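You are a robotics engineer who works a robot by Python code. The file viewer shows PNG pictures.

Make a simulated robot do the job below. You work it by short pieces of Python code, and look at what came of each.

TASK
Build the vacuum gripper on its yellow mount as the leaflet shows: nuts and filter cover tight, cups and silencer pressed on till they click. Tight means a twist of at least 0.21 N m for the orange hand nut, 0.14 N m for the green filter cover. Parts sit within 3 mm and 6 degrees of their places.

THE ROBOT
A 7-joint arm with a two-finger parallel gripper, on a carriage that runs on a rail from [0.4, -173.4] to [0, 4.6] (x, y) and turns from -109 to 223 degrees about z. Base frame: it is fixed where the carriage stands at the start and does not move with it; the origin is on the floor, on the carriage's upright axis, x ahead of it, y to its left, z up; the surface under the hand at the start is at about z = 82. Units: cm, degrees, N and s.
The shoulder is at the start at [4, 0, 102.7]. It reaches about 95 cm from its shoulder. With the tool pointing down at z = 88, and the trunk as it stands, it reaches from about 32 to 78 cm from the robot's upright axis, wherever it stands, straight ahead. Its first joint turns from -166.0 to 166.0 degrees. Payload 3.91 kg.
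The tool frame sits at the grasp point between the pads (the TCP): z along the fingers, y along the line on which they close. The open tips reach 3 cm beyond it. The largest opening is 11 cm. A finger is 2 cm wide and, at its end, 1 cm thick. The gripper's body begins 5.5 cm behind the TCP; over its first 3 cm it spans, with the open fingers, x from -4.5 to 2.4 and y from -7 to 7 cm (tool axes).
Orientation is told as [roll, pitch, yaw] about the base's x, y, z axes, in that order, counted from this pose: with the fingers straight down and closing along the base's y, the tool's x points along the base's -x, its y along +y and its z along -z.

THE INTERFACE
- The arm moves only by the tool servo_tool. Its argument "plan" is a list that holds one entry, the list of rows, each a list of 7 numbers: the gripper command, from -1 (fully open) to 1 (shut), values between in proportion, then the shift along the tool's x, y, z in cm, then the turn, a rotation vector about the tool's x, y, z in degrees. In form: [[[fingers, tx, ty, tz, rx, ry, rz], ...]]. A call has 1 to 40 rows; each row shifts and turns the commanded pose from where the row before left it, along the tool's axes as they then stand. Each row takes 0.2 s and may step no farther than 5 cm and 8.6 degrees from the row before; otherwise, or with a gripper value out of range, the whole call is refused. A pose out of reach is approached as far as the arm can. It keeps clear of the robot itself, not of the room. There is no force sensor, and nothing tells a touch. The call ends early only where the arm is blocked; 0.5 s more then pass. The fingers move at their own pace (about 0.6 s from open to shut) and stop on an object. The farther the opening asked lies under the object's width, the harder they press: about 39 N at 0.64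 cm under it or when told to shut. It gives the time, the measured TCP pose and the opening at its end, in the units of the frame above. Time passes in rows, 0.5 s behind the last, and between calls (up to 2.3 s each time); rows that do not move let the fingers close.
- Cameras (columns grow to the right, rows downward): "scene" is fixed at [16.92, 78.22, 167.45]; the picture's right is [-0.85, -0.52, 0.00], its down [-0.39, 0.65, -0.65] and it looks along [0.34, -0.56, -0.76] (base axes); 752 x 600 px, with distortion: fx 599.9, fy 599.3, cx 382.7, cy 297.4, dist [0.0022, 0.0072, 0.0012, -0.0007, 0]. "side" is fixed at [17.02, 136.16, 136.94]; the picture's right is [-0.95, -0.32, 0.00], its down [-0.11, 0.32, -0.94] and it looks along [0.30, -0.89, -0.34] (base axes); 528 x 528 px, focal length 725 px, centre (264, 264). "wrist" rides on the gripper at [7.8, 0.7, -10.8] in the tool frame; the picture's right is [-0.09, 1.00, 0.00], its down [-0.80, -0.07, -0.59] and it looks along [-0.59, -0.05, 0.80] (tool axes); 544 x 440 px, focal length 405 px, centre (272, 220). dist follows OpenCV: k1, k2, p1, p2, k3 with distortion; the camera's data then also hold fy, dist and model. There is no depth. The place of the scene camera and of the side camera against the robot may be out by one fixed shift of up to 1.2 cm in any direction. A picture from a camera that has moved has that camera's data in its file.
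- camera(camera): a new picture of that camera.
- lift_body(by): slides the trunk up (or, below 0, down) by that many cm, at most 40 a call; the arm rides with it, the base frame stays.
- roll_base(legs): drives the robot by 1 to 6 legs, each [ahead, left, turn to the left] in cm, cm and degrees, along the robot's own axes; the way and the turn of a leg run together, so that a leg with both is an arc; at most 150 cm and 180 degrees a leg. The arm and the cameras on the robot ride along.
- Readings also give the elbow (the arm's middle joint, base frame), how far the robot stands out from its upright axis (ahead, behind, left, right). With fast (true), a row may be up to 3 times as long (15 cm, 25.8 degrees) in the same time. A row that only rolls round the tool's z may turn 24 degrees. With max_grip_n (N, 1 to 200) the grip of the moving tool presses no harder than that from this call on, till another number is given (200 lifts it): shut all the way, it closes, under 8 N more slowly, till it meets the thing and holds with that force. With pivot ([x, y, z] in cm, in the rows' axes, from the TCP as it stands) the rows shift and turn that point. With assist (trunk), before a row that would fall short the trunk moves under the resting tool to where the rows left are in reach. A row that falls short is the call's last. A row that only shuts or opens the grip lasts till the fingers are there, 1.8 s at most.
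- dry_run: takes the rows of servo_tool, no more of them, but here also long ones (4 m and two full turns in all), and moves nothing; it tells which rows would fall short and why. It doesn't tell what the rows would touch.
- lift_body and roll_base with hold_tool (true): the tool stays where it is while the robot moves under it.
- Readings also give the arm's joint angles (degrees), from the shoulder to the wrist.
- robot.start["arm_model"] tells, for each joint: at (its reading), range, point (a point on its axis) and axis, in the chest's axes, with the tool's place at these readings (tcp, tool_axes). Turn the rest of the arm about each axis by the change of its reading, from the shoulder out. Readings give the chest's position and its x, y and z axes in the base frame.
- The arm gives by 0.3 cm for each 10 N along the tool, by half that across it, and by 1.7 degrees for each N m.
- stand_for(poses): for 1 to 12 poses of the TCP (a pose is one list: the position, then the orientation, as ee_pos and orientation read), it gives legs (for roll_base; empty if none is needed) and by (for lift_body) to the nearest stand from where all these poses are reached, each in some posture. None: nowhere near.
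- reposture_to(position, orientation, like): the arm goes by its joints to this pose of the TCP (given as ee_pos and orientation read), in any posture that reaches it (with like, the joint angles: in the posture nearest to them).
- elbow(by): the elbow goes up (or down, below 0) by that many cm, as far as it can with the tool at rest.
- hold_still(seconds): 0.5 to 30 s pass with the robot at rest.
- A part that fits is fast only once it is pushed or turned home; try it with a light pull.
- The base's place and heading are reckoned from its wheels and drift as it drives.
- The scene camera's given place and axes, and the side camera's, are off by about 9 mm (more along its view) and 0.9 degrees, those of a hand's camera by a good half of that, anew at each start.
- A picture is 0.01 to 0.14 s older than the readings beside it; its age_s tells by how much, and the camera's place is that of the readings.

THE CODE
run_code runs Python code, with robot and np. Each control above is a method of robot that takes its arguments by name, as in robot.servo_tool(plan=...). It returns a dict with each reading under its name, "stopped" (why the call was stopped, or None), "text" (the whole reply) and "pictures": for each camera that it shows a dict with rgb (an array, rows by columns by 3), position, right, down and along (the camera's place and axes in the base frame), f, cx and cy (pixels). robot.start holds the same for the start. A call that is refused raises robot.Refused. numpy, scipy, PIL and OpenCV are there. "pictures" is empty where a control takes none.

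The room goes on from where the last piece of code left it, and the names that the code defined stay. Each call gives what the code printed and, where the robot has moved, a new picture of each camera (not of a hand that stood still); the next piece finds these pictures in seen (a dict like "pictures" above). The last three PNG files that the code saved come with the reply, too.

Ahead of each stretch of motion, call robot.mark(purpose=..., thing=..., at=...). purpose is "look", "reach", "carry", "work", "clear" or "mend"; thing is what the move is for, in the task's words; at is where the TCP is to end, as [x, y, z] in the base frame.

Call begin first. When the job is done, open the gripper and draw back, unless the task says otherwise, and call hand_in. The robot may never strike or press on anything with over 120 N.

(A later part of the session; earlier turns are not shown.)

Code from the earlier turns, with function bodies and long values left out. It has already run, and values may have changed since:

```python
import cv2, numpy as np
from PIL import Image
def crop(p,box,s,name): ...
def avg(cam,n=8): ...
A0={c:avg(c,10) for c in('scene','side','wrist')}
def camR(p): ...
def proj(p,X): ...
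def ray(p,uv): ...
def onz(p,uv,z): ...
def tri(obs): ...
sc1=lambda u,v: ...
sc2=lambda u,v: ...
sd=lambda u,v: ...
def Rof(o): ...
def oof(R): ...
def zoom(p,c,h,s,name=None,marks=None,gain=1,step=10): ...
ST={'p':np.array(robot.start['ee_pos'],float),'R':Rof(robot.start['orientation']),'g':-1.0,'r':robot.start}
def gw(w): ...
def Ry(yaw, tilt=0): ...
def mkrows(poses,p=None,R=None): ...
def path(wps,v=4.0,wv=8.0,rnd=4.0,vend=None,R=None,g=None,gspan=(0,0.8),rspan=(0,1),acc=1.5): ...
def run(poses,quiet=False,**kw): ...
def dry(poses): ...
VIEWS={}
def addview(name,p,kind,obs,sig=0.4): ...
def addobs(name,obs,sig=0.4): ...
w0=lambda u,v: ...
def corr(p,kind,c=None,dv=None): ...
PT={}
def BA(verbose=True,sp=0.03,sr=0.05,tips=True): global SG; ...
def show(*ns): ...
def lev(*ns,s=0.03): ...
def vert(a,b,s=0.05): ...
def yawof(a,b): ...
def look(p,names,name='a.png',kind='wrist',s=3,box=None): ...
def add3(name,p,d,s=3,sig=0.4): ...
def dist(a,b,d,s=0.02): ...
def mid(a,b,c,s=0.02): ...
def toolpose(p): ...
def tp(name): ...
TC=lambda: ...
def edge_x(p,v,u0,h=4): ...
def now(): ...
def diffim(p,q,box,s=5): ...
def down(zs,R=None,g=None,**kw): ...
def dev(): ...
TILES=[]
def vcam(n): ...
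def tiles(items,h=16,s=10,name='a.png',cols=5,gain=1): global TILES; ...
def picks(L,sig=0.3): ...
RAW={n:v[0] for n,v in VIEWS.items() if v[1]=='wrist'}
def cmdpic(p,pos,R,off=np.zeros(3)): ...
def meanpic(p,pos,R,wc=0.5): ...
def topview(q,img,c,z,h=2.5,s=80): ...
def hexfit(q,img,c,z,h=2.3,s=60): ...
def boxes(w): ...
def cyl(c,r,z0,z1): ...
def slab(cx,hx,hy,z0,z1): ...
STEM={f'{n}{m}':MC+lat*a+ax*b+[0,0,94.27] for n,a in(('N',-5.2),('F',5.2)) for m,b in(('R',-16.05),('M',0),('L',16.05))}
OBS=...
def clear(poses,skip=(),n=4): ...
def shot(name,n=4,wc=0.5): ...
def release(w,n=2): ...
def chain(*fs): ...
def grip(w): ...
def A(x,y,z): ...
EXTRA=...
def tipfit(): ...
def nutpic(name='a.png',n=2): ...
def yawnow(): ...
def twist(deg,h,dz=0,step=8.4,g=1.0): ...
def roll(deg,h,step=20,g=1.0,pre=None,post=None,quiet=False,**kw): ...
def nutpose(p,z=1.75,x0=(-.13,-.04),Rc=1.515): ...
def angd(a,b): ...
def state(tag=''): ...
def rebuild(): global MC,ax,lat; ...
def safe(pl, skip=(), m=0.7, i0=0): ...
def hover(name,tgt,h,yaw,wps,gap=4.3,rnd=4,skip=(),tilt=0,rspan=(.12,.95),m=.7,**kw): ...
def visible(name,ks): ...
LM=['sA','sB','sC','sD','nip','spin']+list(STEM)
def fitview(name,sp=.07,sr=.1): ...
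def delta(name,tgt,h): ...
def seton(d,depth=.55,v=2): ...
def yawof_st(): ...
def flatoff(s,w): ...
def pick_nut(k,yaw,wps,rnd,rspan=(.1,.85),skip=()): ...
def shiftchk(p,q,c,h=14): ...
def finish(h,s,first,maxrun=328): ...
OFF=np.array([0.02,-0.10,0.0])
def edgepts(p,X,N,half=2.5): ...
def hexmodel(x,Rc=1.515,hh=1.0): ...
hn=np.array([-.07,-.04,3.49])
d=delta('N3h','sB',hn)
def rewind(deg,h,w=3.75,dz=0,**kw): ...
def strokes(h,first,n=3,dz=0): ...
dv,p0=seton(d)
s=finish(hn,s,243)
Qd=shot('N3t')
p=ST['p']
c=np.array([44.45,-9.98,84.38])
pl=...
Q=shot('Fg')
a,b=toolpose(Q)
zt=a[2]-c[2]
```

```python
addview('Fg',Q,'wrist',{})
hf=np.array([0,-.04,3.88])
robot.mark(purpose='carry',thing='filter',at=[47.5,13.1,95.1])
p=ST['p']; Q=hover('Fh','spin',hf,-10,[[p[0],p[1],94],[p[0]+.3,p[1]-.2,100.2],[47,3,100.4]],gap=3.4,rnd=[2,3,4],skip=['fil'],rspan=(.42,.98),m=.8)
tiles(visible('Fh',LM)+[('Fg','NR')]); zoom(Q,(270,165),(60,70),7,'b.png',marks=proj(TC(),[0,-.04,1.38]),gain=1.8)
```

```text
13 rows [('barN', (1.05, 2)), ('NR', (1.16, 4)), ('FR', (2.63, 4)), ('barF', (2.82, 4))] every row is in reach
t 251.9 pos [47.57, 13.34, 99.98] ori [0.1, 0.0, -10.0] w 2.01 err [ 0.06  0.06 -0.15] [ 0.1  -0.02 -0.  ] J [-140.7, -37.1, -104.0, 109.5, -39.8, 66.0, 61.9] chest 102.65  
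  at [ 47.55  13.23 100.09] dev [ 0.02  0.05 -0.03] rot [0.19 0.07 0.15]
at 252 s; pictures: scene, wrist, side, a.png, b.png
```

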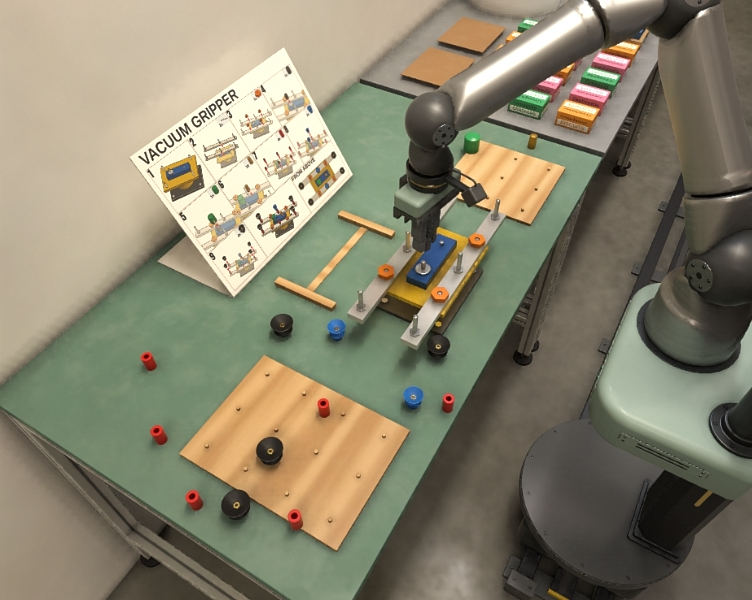

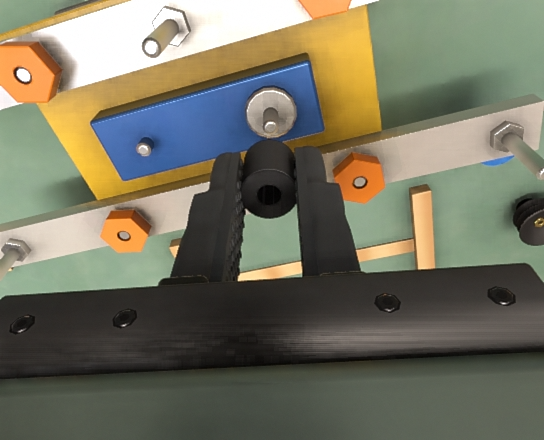

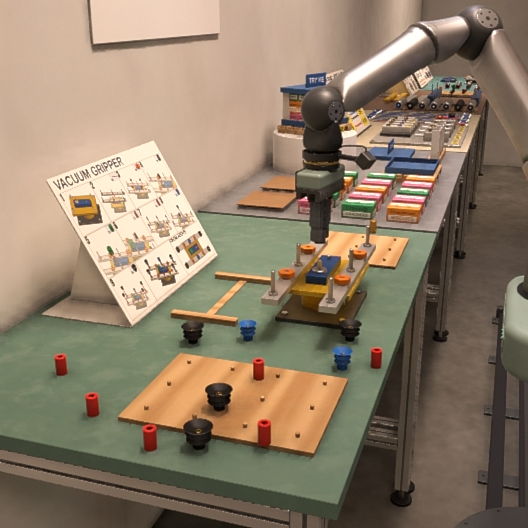

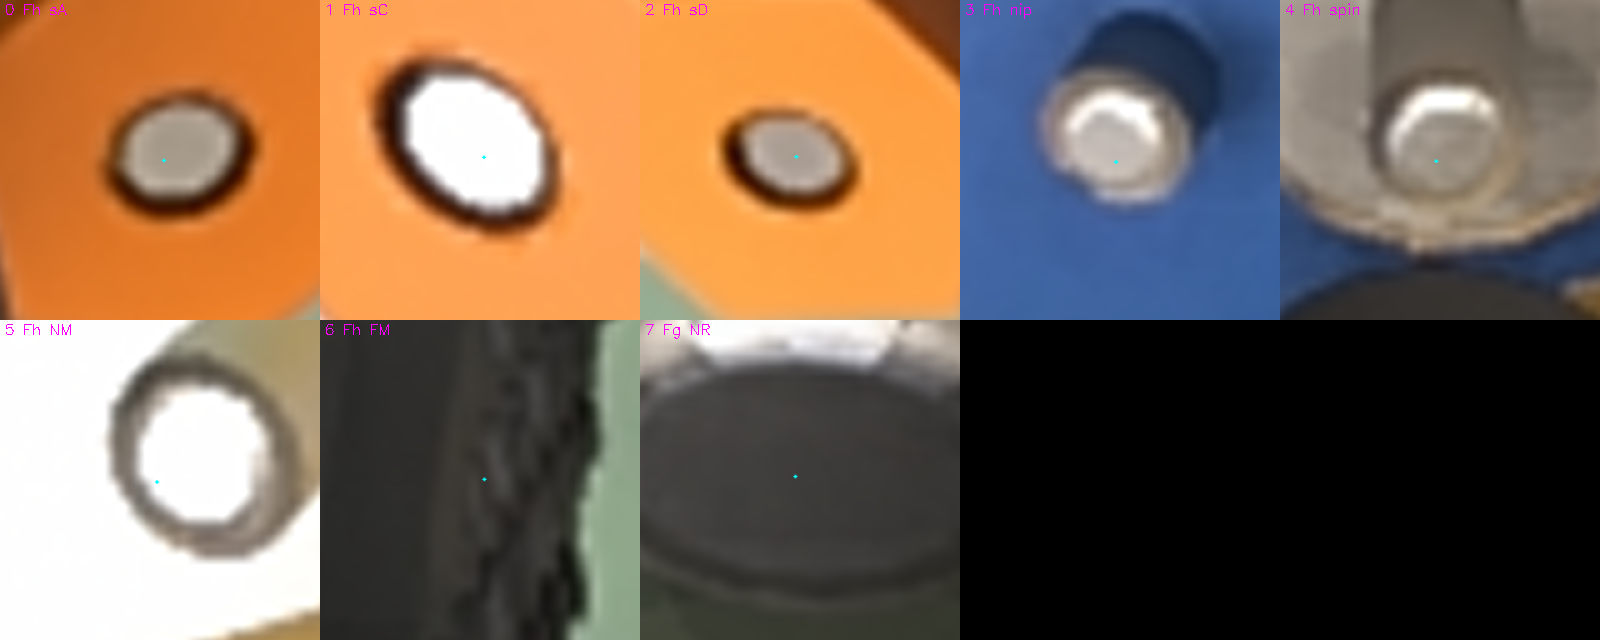

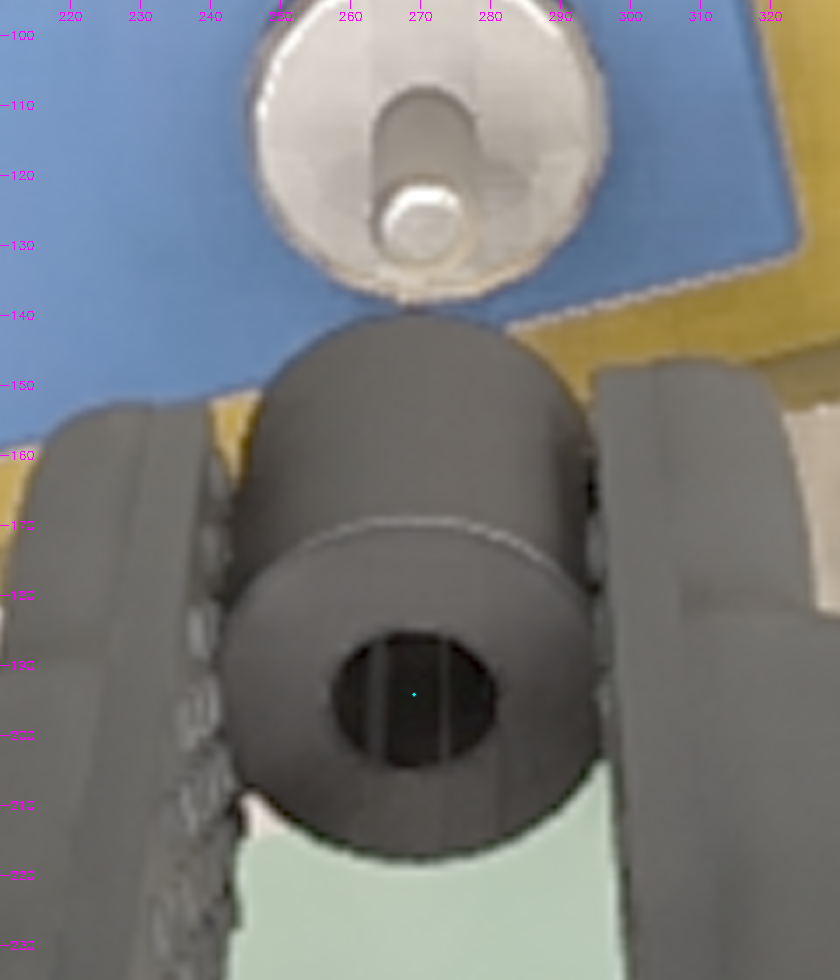

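```python
picks([(181,154),(473,143),(794,158),(1110,148),(1442,148)],.4); fitview('Fh')
top=onz(TC(),(269.2,195.0),1.38); print('top',top,'near top',onz(TC(),(269.2,169.2),1.38),'far',onz(TC(),(269.2,218.5),1.38),'near bottom',onz(TC(),(269,139.6),3.88))
def zonaxis(q,xy,uv):
    d=ray(q,uv); o=q['position']; t=((np.array(xy[:2])-o[:2])@d[:2])/(d[:2]@d[:2]); return o[2]+t*d[2]
print('disc top',zonaxis(vcam('Fh'),PT['spin'],(271.3,114.3)))
q=vcam('Fh'); print(onz(q,(246,113),91.2)-onz(q,(297,113),91.2))
```

```text
dv [ 0.1  -0.05 -0.11 -0.01  0.   -0.03] res {'sA': [-0.5, -0.1], 'sC': [-0.1, -0.1], 'sD': [-0.0, -0.4], 'nip': [0.4, 0.5], 'spin': [0.1, 0.1]}
top [-0.03 -0.04  1.38] near top [1.07 0.06 1.38] far [-1.13 -0.15  1.38] near bottom [1.04 0.03 3.88]
disc top 91.12747291701373
[-0.69 -2.56  0.  ]
at 252 s; pictures: none, as the robot has not moved
```

```python
hf=np.array([-.04,-.05,3.88]); d=delta('Fh','spin',hf)
dv,p0=seton(d)
if dv[2]<.3:
    down([p0[2]-z for z in(1.0,1.4,1.65,1.78)]); dev()
    P=avg('wrist',3); Image.fromarray(diffim(RAW['Fh'],P,((270,175),(50,55)),7)).save('a.png')
```

```text
delta [-0.15  0.04 -3.28]
t 253.6 pos [47.21, 13.4, 96.73] ori [0.1, -0.2, -10.0] w 1.96 err [-0.15  0.08  0.43] [ 0.06 -0.21  0.  ] J [-143.0, -38.9, -107.4, 112.4, -43.0, 61.9, 64.6] chest 102.67  
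  at [47.33 13.29 96.56] dev [-0.05  0.06  0.25] rot [ 0.01 -0.14  0.02]
t 254.8 pos [47.34, 13.31, 95.0] ori [0.2, -0.2, -10.1] w 1.95 err [-0.02 -0.01 -0.07] [ 0.16 -0.23 -0.1 ] J [-143.7, -40.0, -109.0, 113.2, -44.4, 60.1, 65.4] chest 102.65  
  at [47.45 13.18 95.11] dev [ 0.06 -0.05  0.04] rot [ 0.24 -0.07 -0.08]
at 255 s; pictures: scene, wrist, side, a.png
```

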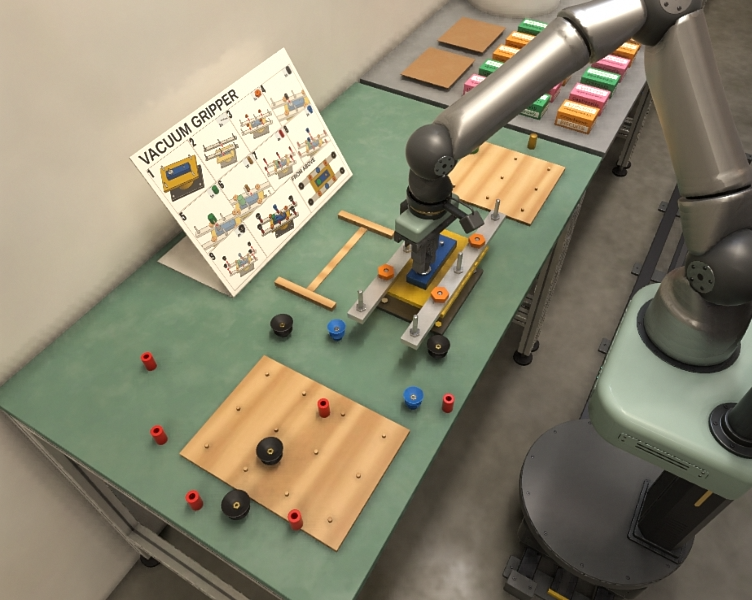

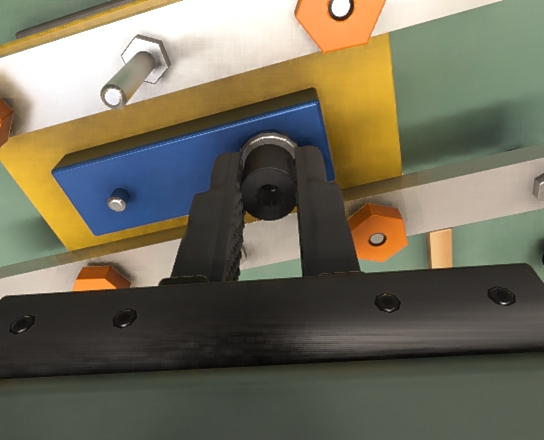

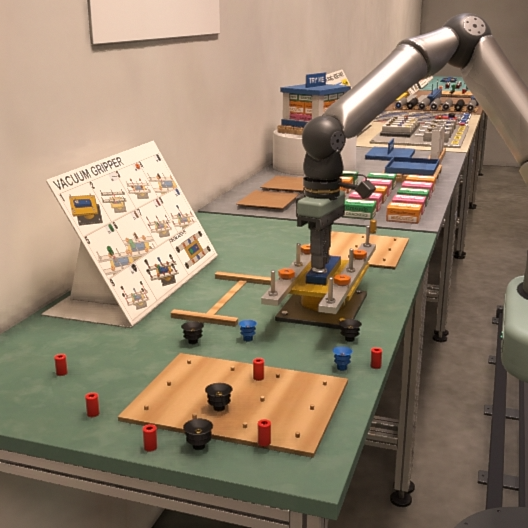

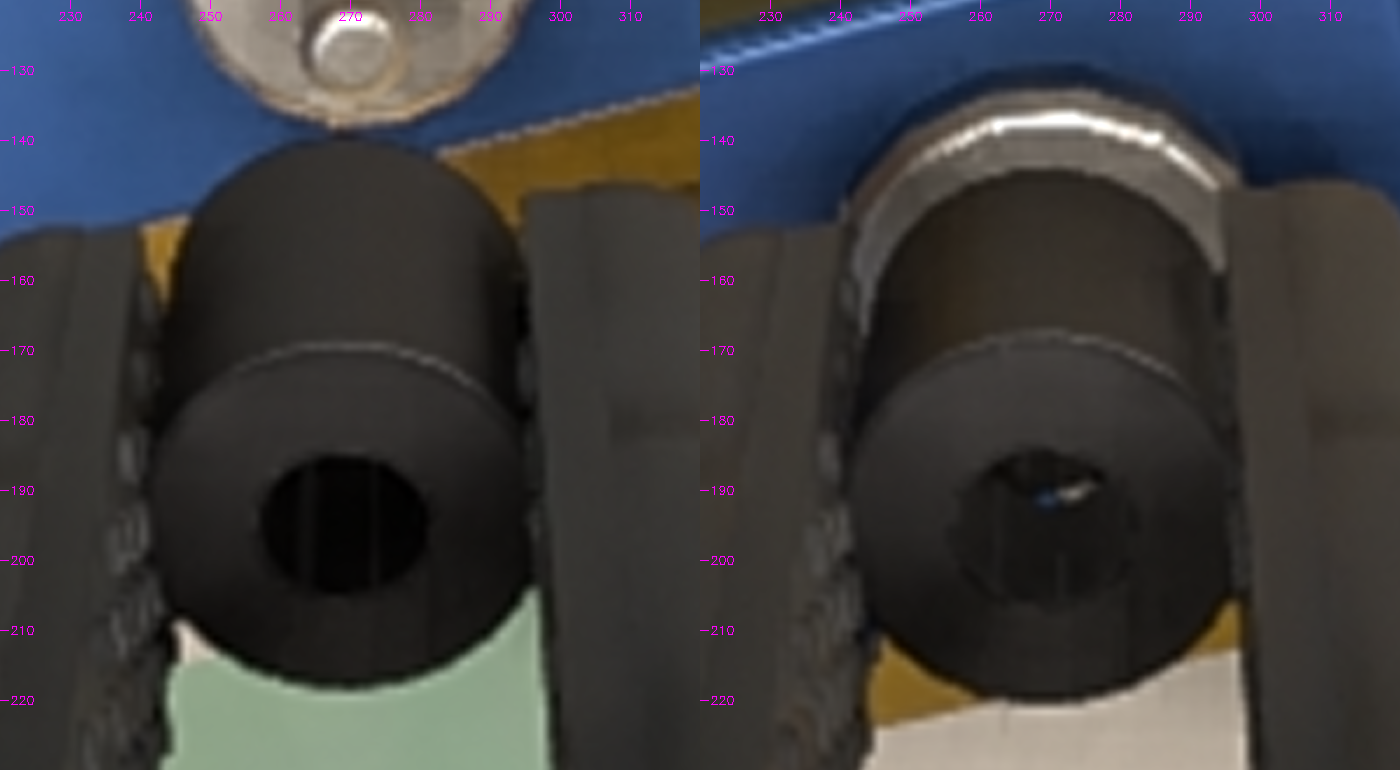

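```python
Qs=shot('Fs'); addview('Fs',Qs,'wrist',{})
robot.mark(purpose='clear',thing='filter',at=[47.5,13.1,100])
run(release(3.4,1)); Q=shot('Fr'); addview('Fr',Q,'wrist',{})
Image.fromarray(diffim(RAW['Fs'],Q,((270,175),(50,55)),7)).save('b.png')
tiles(visible('Fr',LM)+[('Fs','nip'),('Fs','sA'),('Fs','sB'),('N2t','nip'),('N2t','sD'),('N3t','sB')],cols=5)
```

```text
t 255.4 pos [47.32, 13.17, 95.0] ori [-0.1, 0.3, -10.2] w 3.4 err [-0.04 -0.15 -0.07] [-0.05  0.31 -0.2 ] J [-143.9, -40.1, -109.1, 113.1, -44.2, 60.6, 65.3] chest 102.65
at 255 s; pictures: scene, wrist, side, b.png, a.png
```

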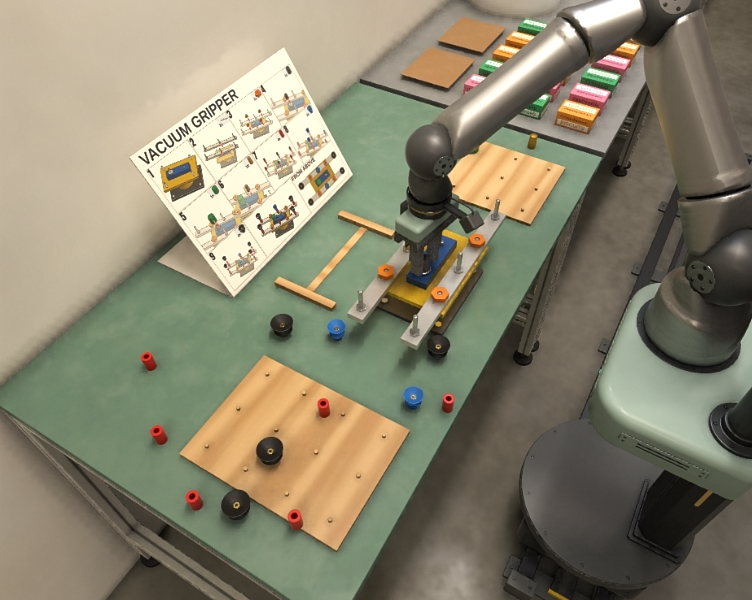

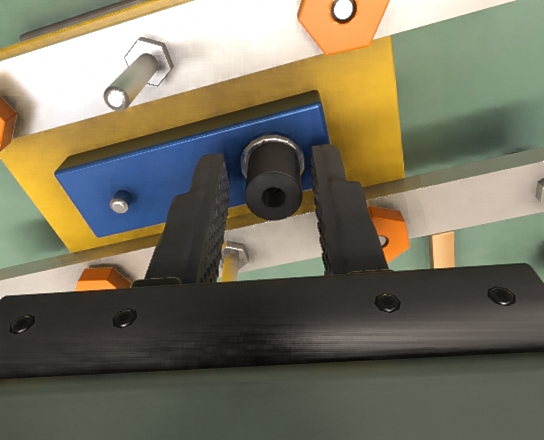

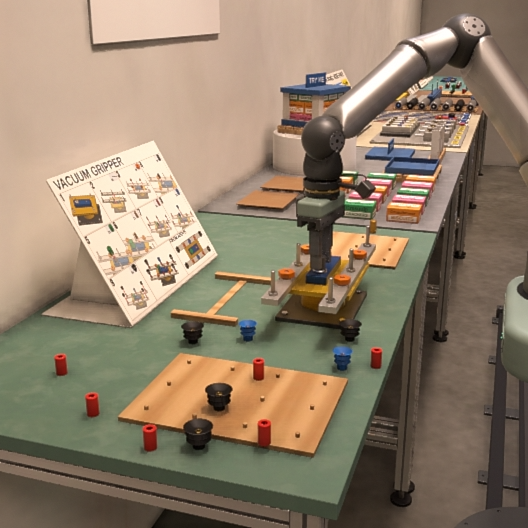

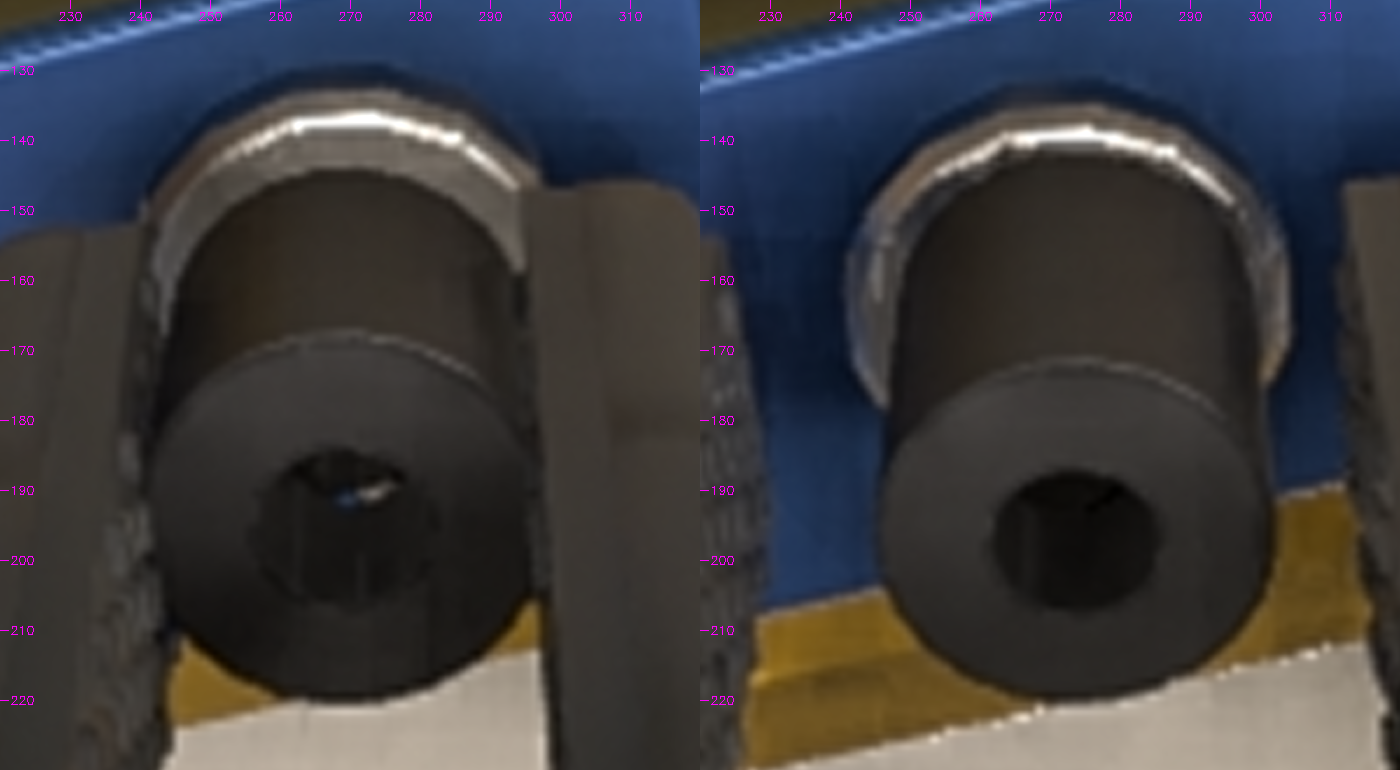

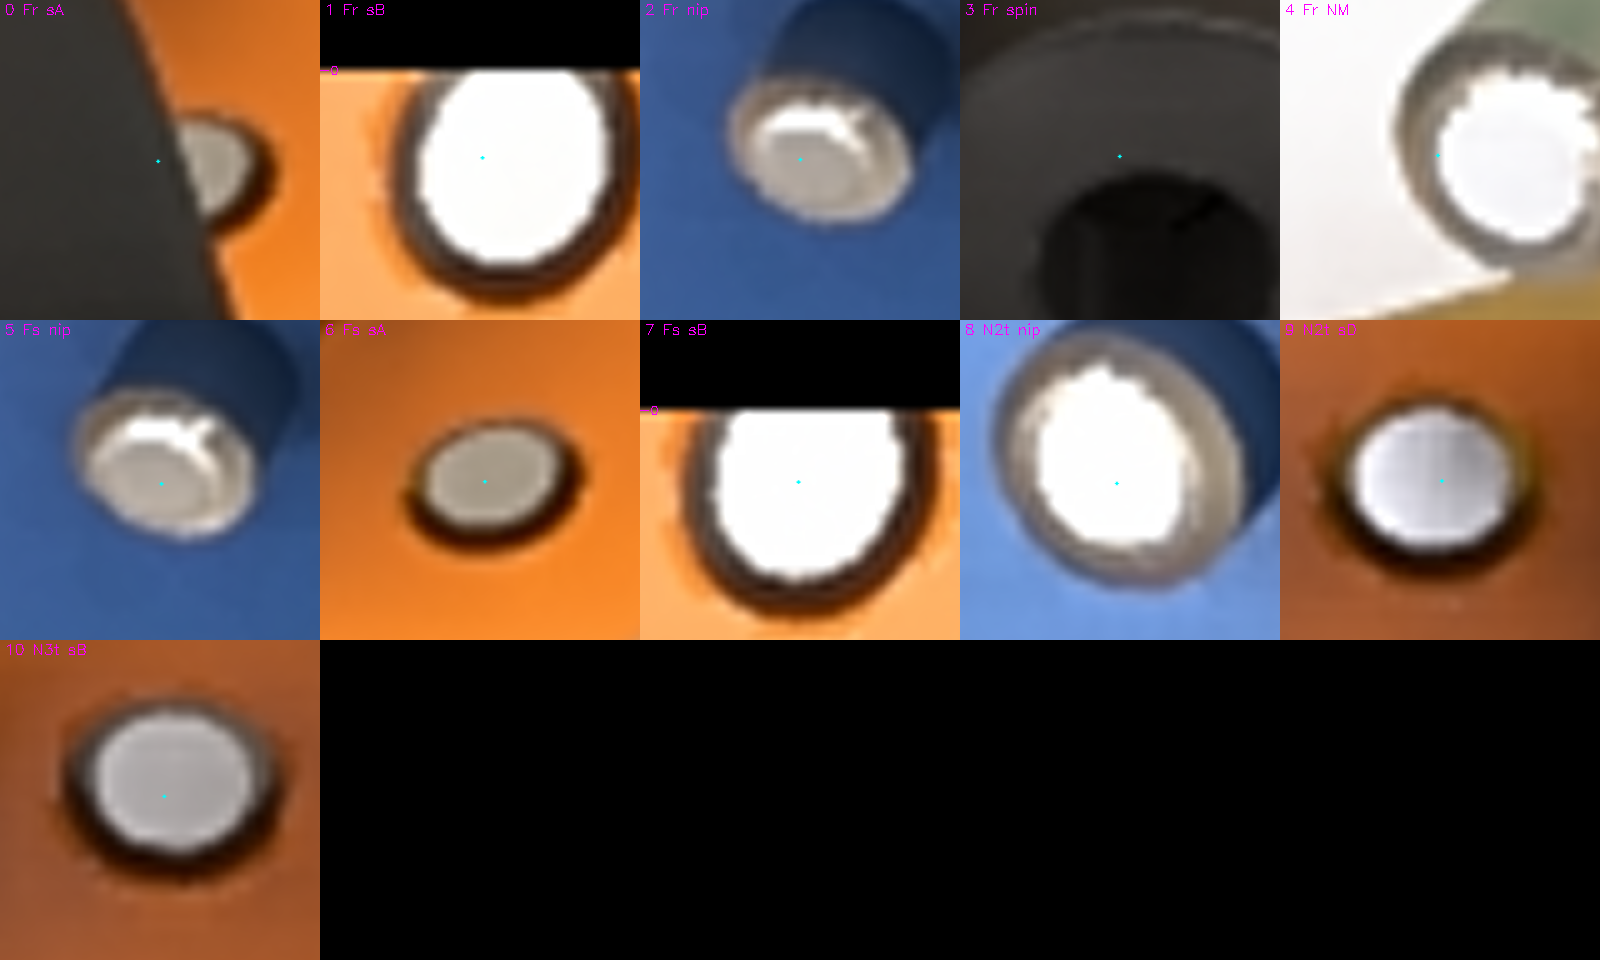

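```python
import time
picks([(200,167),(513,160),(805,163),(153,478),(490,477),(807,474),(1108,462),(1430,478),(173,780)],.45)
addobs('Fh',dict(nm=TILES and proj(vcam('Fh'),PT['NM'])[0]*0+np.round(proj(corr(VIEWS['Fh'][0],'wrist'),PT['NM'])[0])-16+np.array([200,133])/10),.4)
addobs('Fr',dict(nm=TILES[4][2]+np.array([1515-1280,163])/10),.5)
for k in STEM: PT[k.lower()]=PT[k].copy()
addview('sc3',avg('scene',6),'scene',{}); addview('sd3',avg('side',6),'side',{})
tiles([('Fh','nm'),('Fr','nm'),('N3h','nm'),('N3h','nl'),('N2t','fm'),('Fh','fl')]+[('sc3',k.lower()) for k in STEM]+[('sd3',k.lower()) for k in STEM],h=16,s=8,cols=6)
Image.fromarray(np.hstack([zoom(A0['wrist'],(259,220),(24,24),12),zoom(A0['scene'],(472,142),(16,16),18),zoom(A0['side'],(320,228),(16,16),18)])).save('b.png')
```

```text
at 255 s; pictures: a.png, b.png
```

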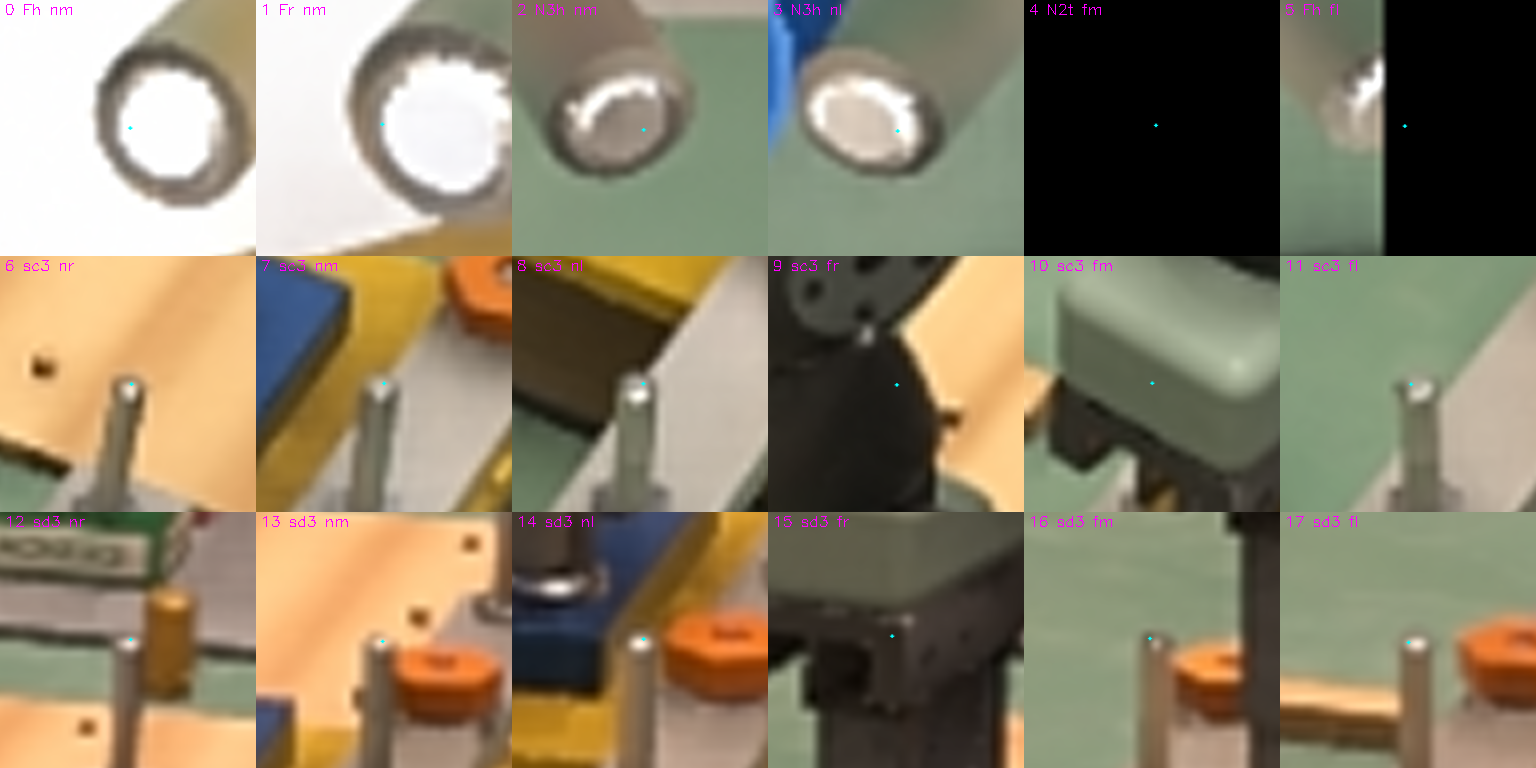

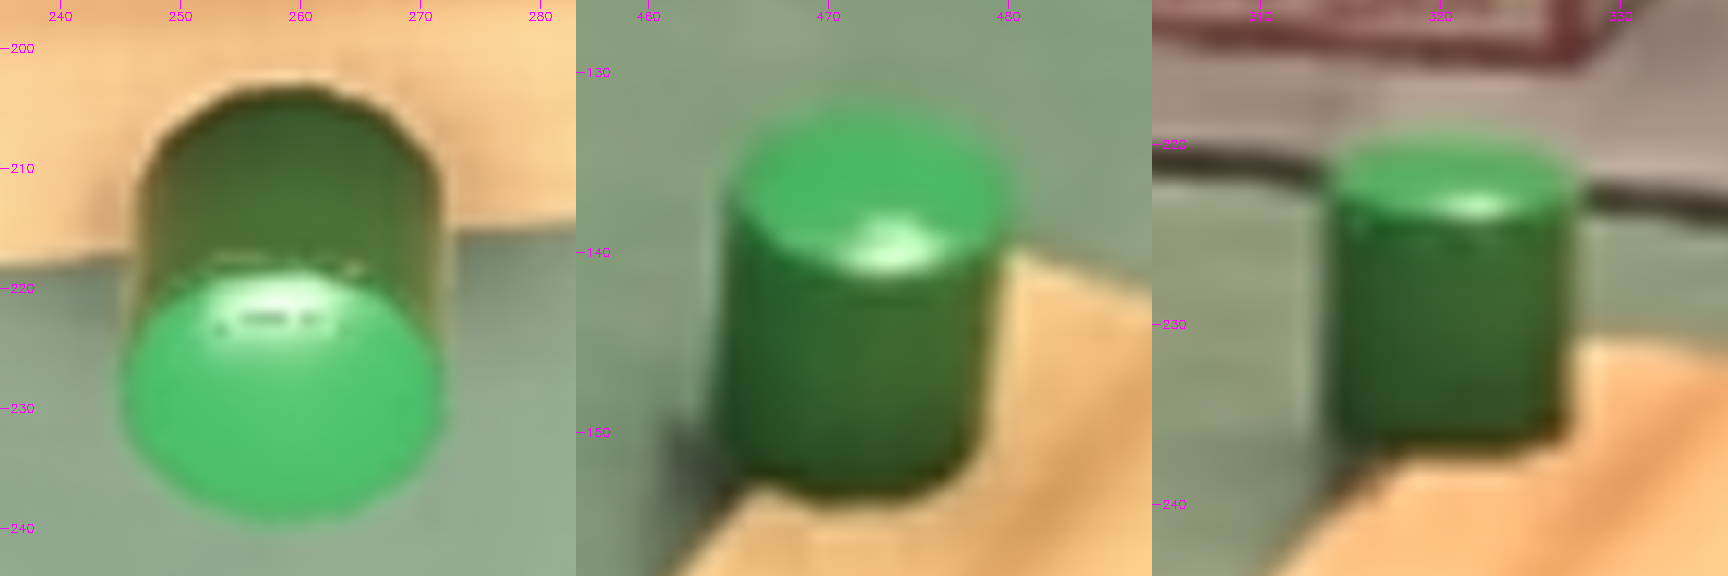

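```python
picks([(170,123),(444,128),(621,130),(858,127)],.4)
picks([(129,387),(381,388),(637,389),(1419,387),(128,641),(378,642),(640,641),(1157,640),(1416,641)],.35)
addobs('N2h',dict(fm=proj(corr(VIEWS['N2h'][0],'wrist'),PT['FM'])[0]+[.3,3.6],fr=proj(corr(VIEWS['N2h'][0],'wrist'),PT['FR'])[0]+[1.0,4.6]),1.5)
addobs('sc3',dict(fr=proj(vcam('sc3'),PT['FR'])[0],fm=proj(vcam('sc3'),PT['FM'])[0]),3)
EXTRA+=[lev('fl','fm','fr','nl','nm','nr','FM',s=.02),mid('fl','fr','fm'),mid('nl','nr','nm'),lambda P:[(np.linalg.norm(P[a]-P[b])-np.linalg.norm(P['FL']-P['FR']))/.02 for a,b in(('fl','fr'),('nl','nr'))]]
for n in list(VIEWS):
    if not any(sum(k in u[2] for u in VIEWS.values())>=2 for k in VIEWS[n][2]): del VIEWS[n]
t0=time.time(); BA(sp=.07,sr=.1); print(time.time()-t0); show('sA','sB','sC','sD','nip','spin','y4',*[k.lower() for k in STEM],'cover','sil','bd7'); print(tipfit())
```

```text
{'scene': array([-0.39,  0.22, -0.01, -0.12,  0.5 ,  0.82]), 'side': array([-0.04, -0.12, -0.45,  0.23, -0.11,  0.  ]), 'wrist': array([ 0.15,  0.02, -0.79,  0.03, -0.19,  0.01])} sig wrist [0.03 0.07 0.09 0.09 0.07 0.07]
sc rms 0.36  [('bd8', array([-3.27, -1.03]))]
sd rms 0.24  [('y3', array([ 0.22, -1.18]))]
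W0 rms 0.27 [ 0.02 -0.   -0.01  0.01 -0.01 -0.01] [('bd8', array([-0.05, -1.1 ]))]
W1 rms 0.22 [ 0.01 -0.04  0.06  0.04 -0.06 -0.02] []
W2 rms 0.12 [-0.03 -0.03 -0.01 -0.02  0.01 -0.05] []
W3 rms 0.02 [-0.05 -0.   -0.   -0.    0.01  0.01] []
W4 rms 0.05 [-0.01  0.01 -0.04  0.    0.01  0.02] []
W5 rms 0.17 [-0.05  0.06  0.    0.02  0.01  0.04] []
W8 rms 0.08 [-0.03 -0.03 -0.02 -0.03  0.   -0.01] []
W6 rms 0.17 [-0.05  0.01 -0.03 -0.    0.03  0.01] []
W7 rms 0.02 [ 0.04  0.01  0.02  0.01 -0.02 -0.  ] []
W10 rms 0.15 [ 0.01 -0.05  0.11  0.01  0.01 -0.03] []
N1g rms 0.08 [ 0.    0.09  0.03  0.04  0.01 -0.03] []
N1h rms 0.19 [0.02 0.08 0.05 0.02 0.   0.03] []
sc2 rms 0.13  []
sd2 rms 0.20  []
N4h rms 0.21 [ 0.02  0.01  0.02 -0.03 -0.03 -0.01] []
N2h rms 0.14 [-0.02  0.04 -0.05  0.05 -0.02  0.01] []
N2t rms 0.30 [ 0.01  0.01  0.02 -0.02  0.03  0.07] []
n3g rms 0.05 [ 0.02 -0.04 -0.04 -0.03 -0.02  0.  ] []
N3h rms 0.24 [ 0.03 -0.03  0.   -0.03 -0.05  0.02] []
N3t rms 0.03 [ 0.01 -0.02  0.01 -0.01 -0.01 -0.  ] []
Fh rms 0.22 [ 0.07 -0.03 -0.05 -0.01  0.02 -0.  ] []
Fs rms 0.10 [ 0.    0.02  0.    0.03 -0.01  0.01] []
Fr rms 0.54 [-0.03 -0.04 -0.05 -0.    0.02 -0.08] [('sA', array([-1.35,  0.16]))]
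sc3 rms 0.34  []
sd3 rms 0.12  []
tips rms 1.21  [(0, array([1.65, 0.87])), (1, array([1.95, 0.41])), (2, array([0.17, 1.55])), (3, array([-0.14,  1.34]))]
29.299817323684692
sA [52.71 17.11 91.36] [0.03 0.03 0.11]
sB [42.32 17.07 91.37] [0.03 0.03 0.11]
sC [42.37  2.07 91.37] [0.03 0.03 0.11]
sD [52.76  2.1  91.35] [0.02 0.03 0.11]
nip [47.56  5.99 91.53] [0.02 0.02 0.11]
spin [47.52 13.19 92.85] [0.02 0.03 0.11]
y4 [54.49  0.14 88.81] [0.04 0.04 0.12]
nr [42.28 -6.31 94.47] [0.05 0.04 0.11]
nm [42.33  9.69 94.48] [0.02 0.03 0.11]
nl [42.39 25.7  94.47] [0.04 0.04 0.11]
fr [52.68 -6.42 94.47] [0.07 0.05 0.11]
fm [52.62  9.59 94.47] [0.04 0.05 0.11]
fl [52.57 25.6  94.47] [0.06 0.06 0.11]
cover [ 59.11 -33.71  86.18] [0.1  0.08 0.15]
sil [ 47.43 -42.7   85.26] [0.07 0.07 0.13]
bd7 [ 59.51 -16.44  82.68] [0.06 0.06 0.12]
(array([ 0.09, -0.03,  2.93,  0.94]), array([-0.26, -0.19,  0.22, -0.44,  0.19,  0.28, -0.15,  0.32]))
at 255 s; pictures: none, as the robot has not moved
```

```python
for k in STEM: OBS[k]=cyl(PT[k.lower()],.4,90,94.5)
OBS['fil']=cyl(PT['spin'],1.1,91.1,93.7); OBS['cover']=cyl(PT['cover'],1.75,82.7,86.2)
p=ST['p']; c=PT['cover']
pl=chain(lambda:path([[p[0],p[1],100],[50,-8,100],A(c[0],c[1],95),A(c[0],c[1],87.15)],R=Ry(95),g=gw(5.2),gspan=(.2,.5),rspan=(.08,.85),rnd=[2.5,6,4]),lambda:grip(3.7))
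safe(pl,['cover','fil','spin'],i0=0); print(clear(pl[2:],['cover']))
robot.mark(purpose='reach',thing='green filter cover',at=[c[0],c[1],87.15])
run(pl,max_grip_n=26); dev(); Q=shot('Cg'); a,b=toolpose(Q); zt=a[2]-c[2]; print(zt)
zoom(Q,(270,185),(70,65),7,'a.png',marks=proj(TC(),[0,-.04,zt]),gain=1.5)
```

```text
22 rows [('FR', (2.44, 1)), ('block', (2.55, 0)), ('n1', (3.26, 0)), ('NM', (3.33, 3))] every row is in reach
[('FR', (2.58, 1)), ('fil', (3.3, 0)), ('FM', (4.07, 0)), ('spin', (4.15, 0))]
t 260.8 pos [59.14, -33.68, 87.21] ori [0.0, 0.0, 95.0] w 3.6 err [ 0.05 -0.07  0.06] [0. 0. 0.] J [-116.1, -72.8, -108.2, 70.6, -67.4, 79.5, -93.2] chest 102.75  
  at [ 59.01 -33.98  87.27] dev [-0.1  -0.27  0.12] rot [-0.11  0.09 -0.  ]
1.0232760463239714
at 261 s; pictures: scene, wrist, side, a.png
```

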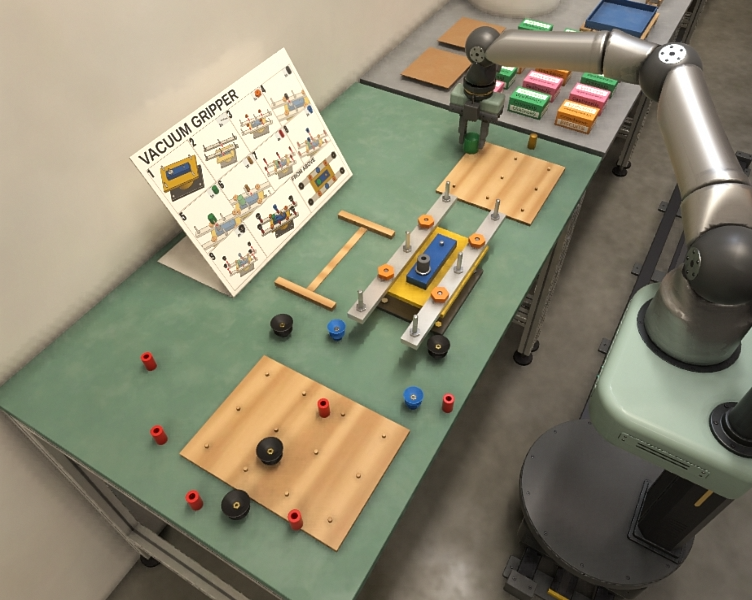

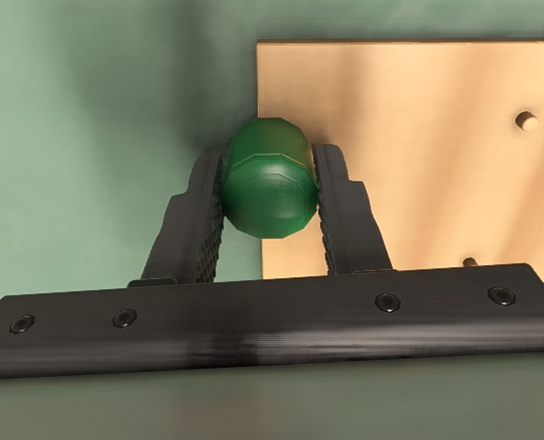

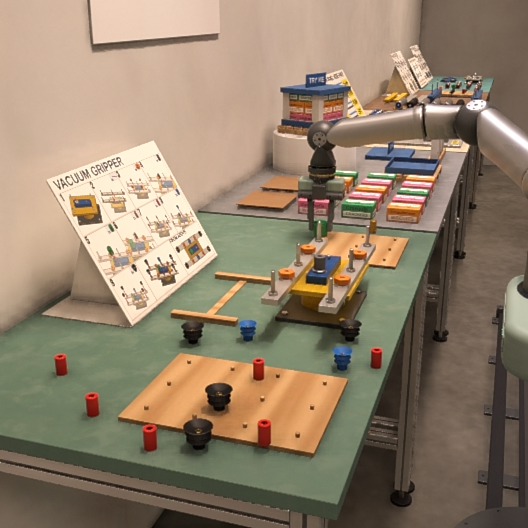

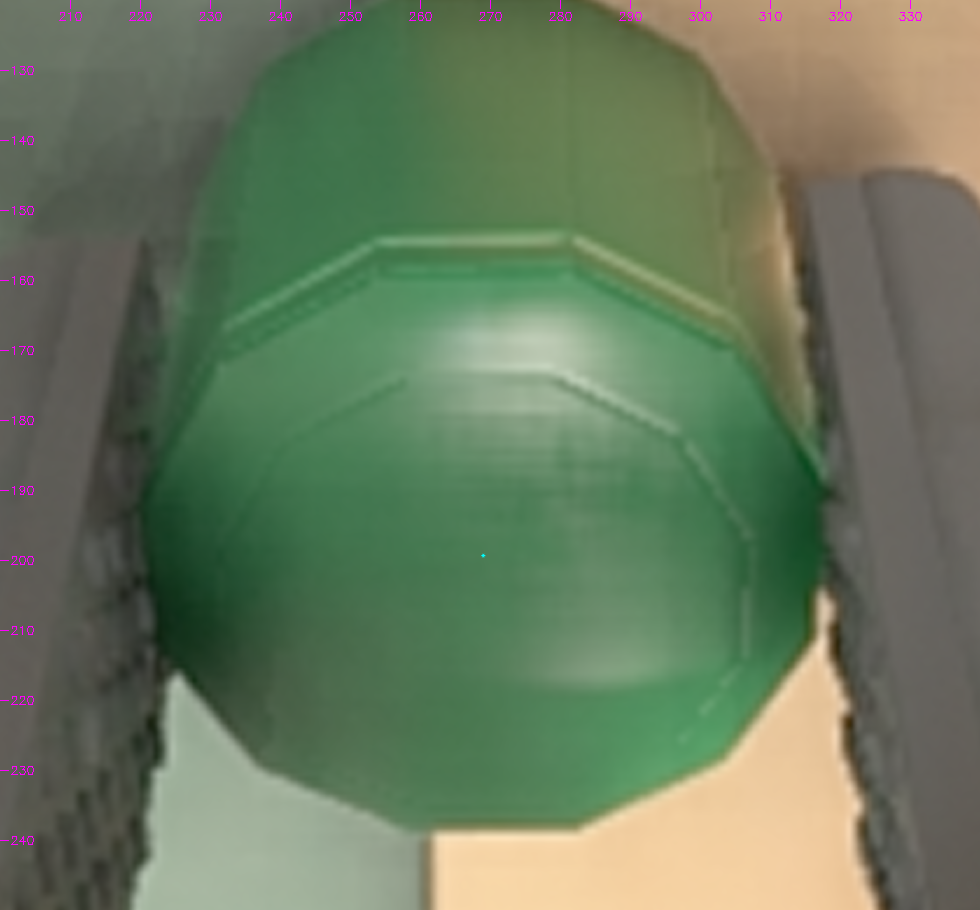

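```python
print(onz(TC(),(270,117.3),4.52),onz(TC(),(268,158),1.1),onz(TC(),(270,238.5),1.1),onz(TC(),(220,198),1.1),onz(TC(),(318,198),1.1))
hc=np.array([-.05,-.04,4.52]); PT['ftop']=np.r_[PT['spin'][:2],93.65]
def hover(name,tgt,h,yaw,wps,gap=4.3,rnd=4,skip=(),tilt=0,rspan=(.12,.88),m=.7,drop=2.0,**kw):
    R=Ry(yaw,tilt); T=PT[tgt]+[0,0,gap]-R@h-OFF
    pl=path(list(wps)+[T+[0,0,drop],T],R=R,rnd=list(np.broadcast_to(rnd,len(wps)))+[2.5],rspan=rspan,vend=.35); safe(pl,skip,m)
    run(pl,**kw); dev(); Q=shot(name); addview(name,Q,'wrist',{}); return Q
robot.mark(purpose='carry',thing='green filter cover',at=[47.5,13.2,95.5])
p=ST['p']; Q=hover('Ch','ftop',hc,190,[[p[0],p[1],95],[50,-12,101.8]],gap=.8,rnd=[4,8],skip=['cover'],drop=2.8)
LM=['sA','sB','sC','sD','nip']+[k.lower() for k in STEM]
tiles(visible('Ch',LM)); Image.fromarray(diffim(RAW['Cg'],Q,((270,175),(58,70)),6)).save('b.png')
```

```text
[1.72 0.13 4.52] [1.65 0.08 1.1 ] [-1.91 -0.18  1.1 ] [ 0.17 -1.84  1.1 ] [-0.15  1.76  1.1 ]
19 rows [('fil', (2.27, 0)), ('spin', (3.16, 0)), ('FM', (4.06, 0)), ('FR', (4.17, 1))] every row is in reach
t 265.0 pos [47.24, 13.46, 98.92] ori [-0.2, 0.1, -169.9] w 3.6 err [-0.31  0.2  -0.05] [ 0.21 -0.06  0.1 ] J [-138.4, -59.4, -86.4, 110.8, -60.0, 82.5, -121.9] chest 102.7  
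  at [47.33 13.26 98.91] dev [-0.24  0.1  -0.06] rot [ 0.01 -0.07  0.16]
at 265 s; pictures: scene, wrist, side, a.png, b.png
```

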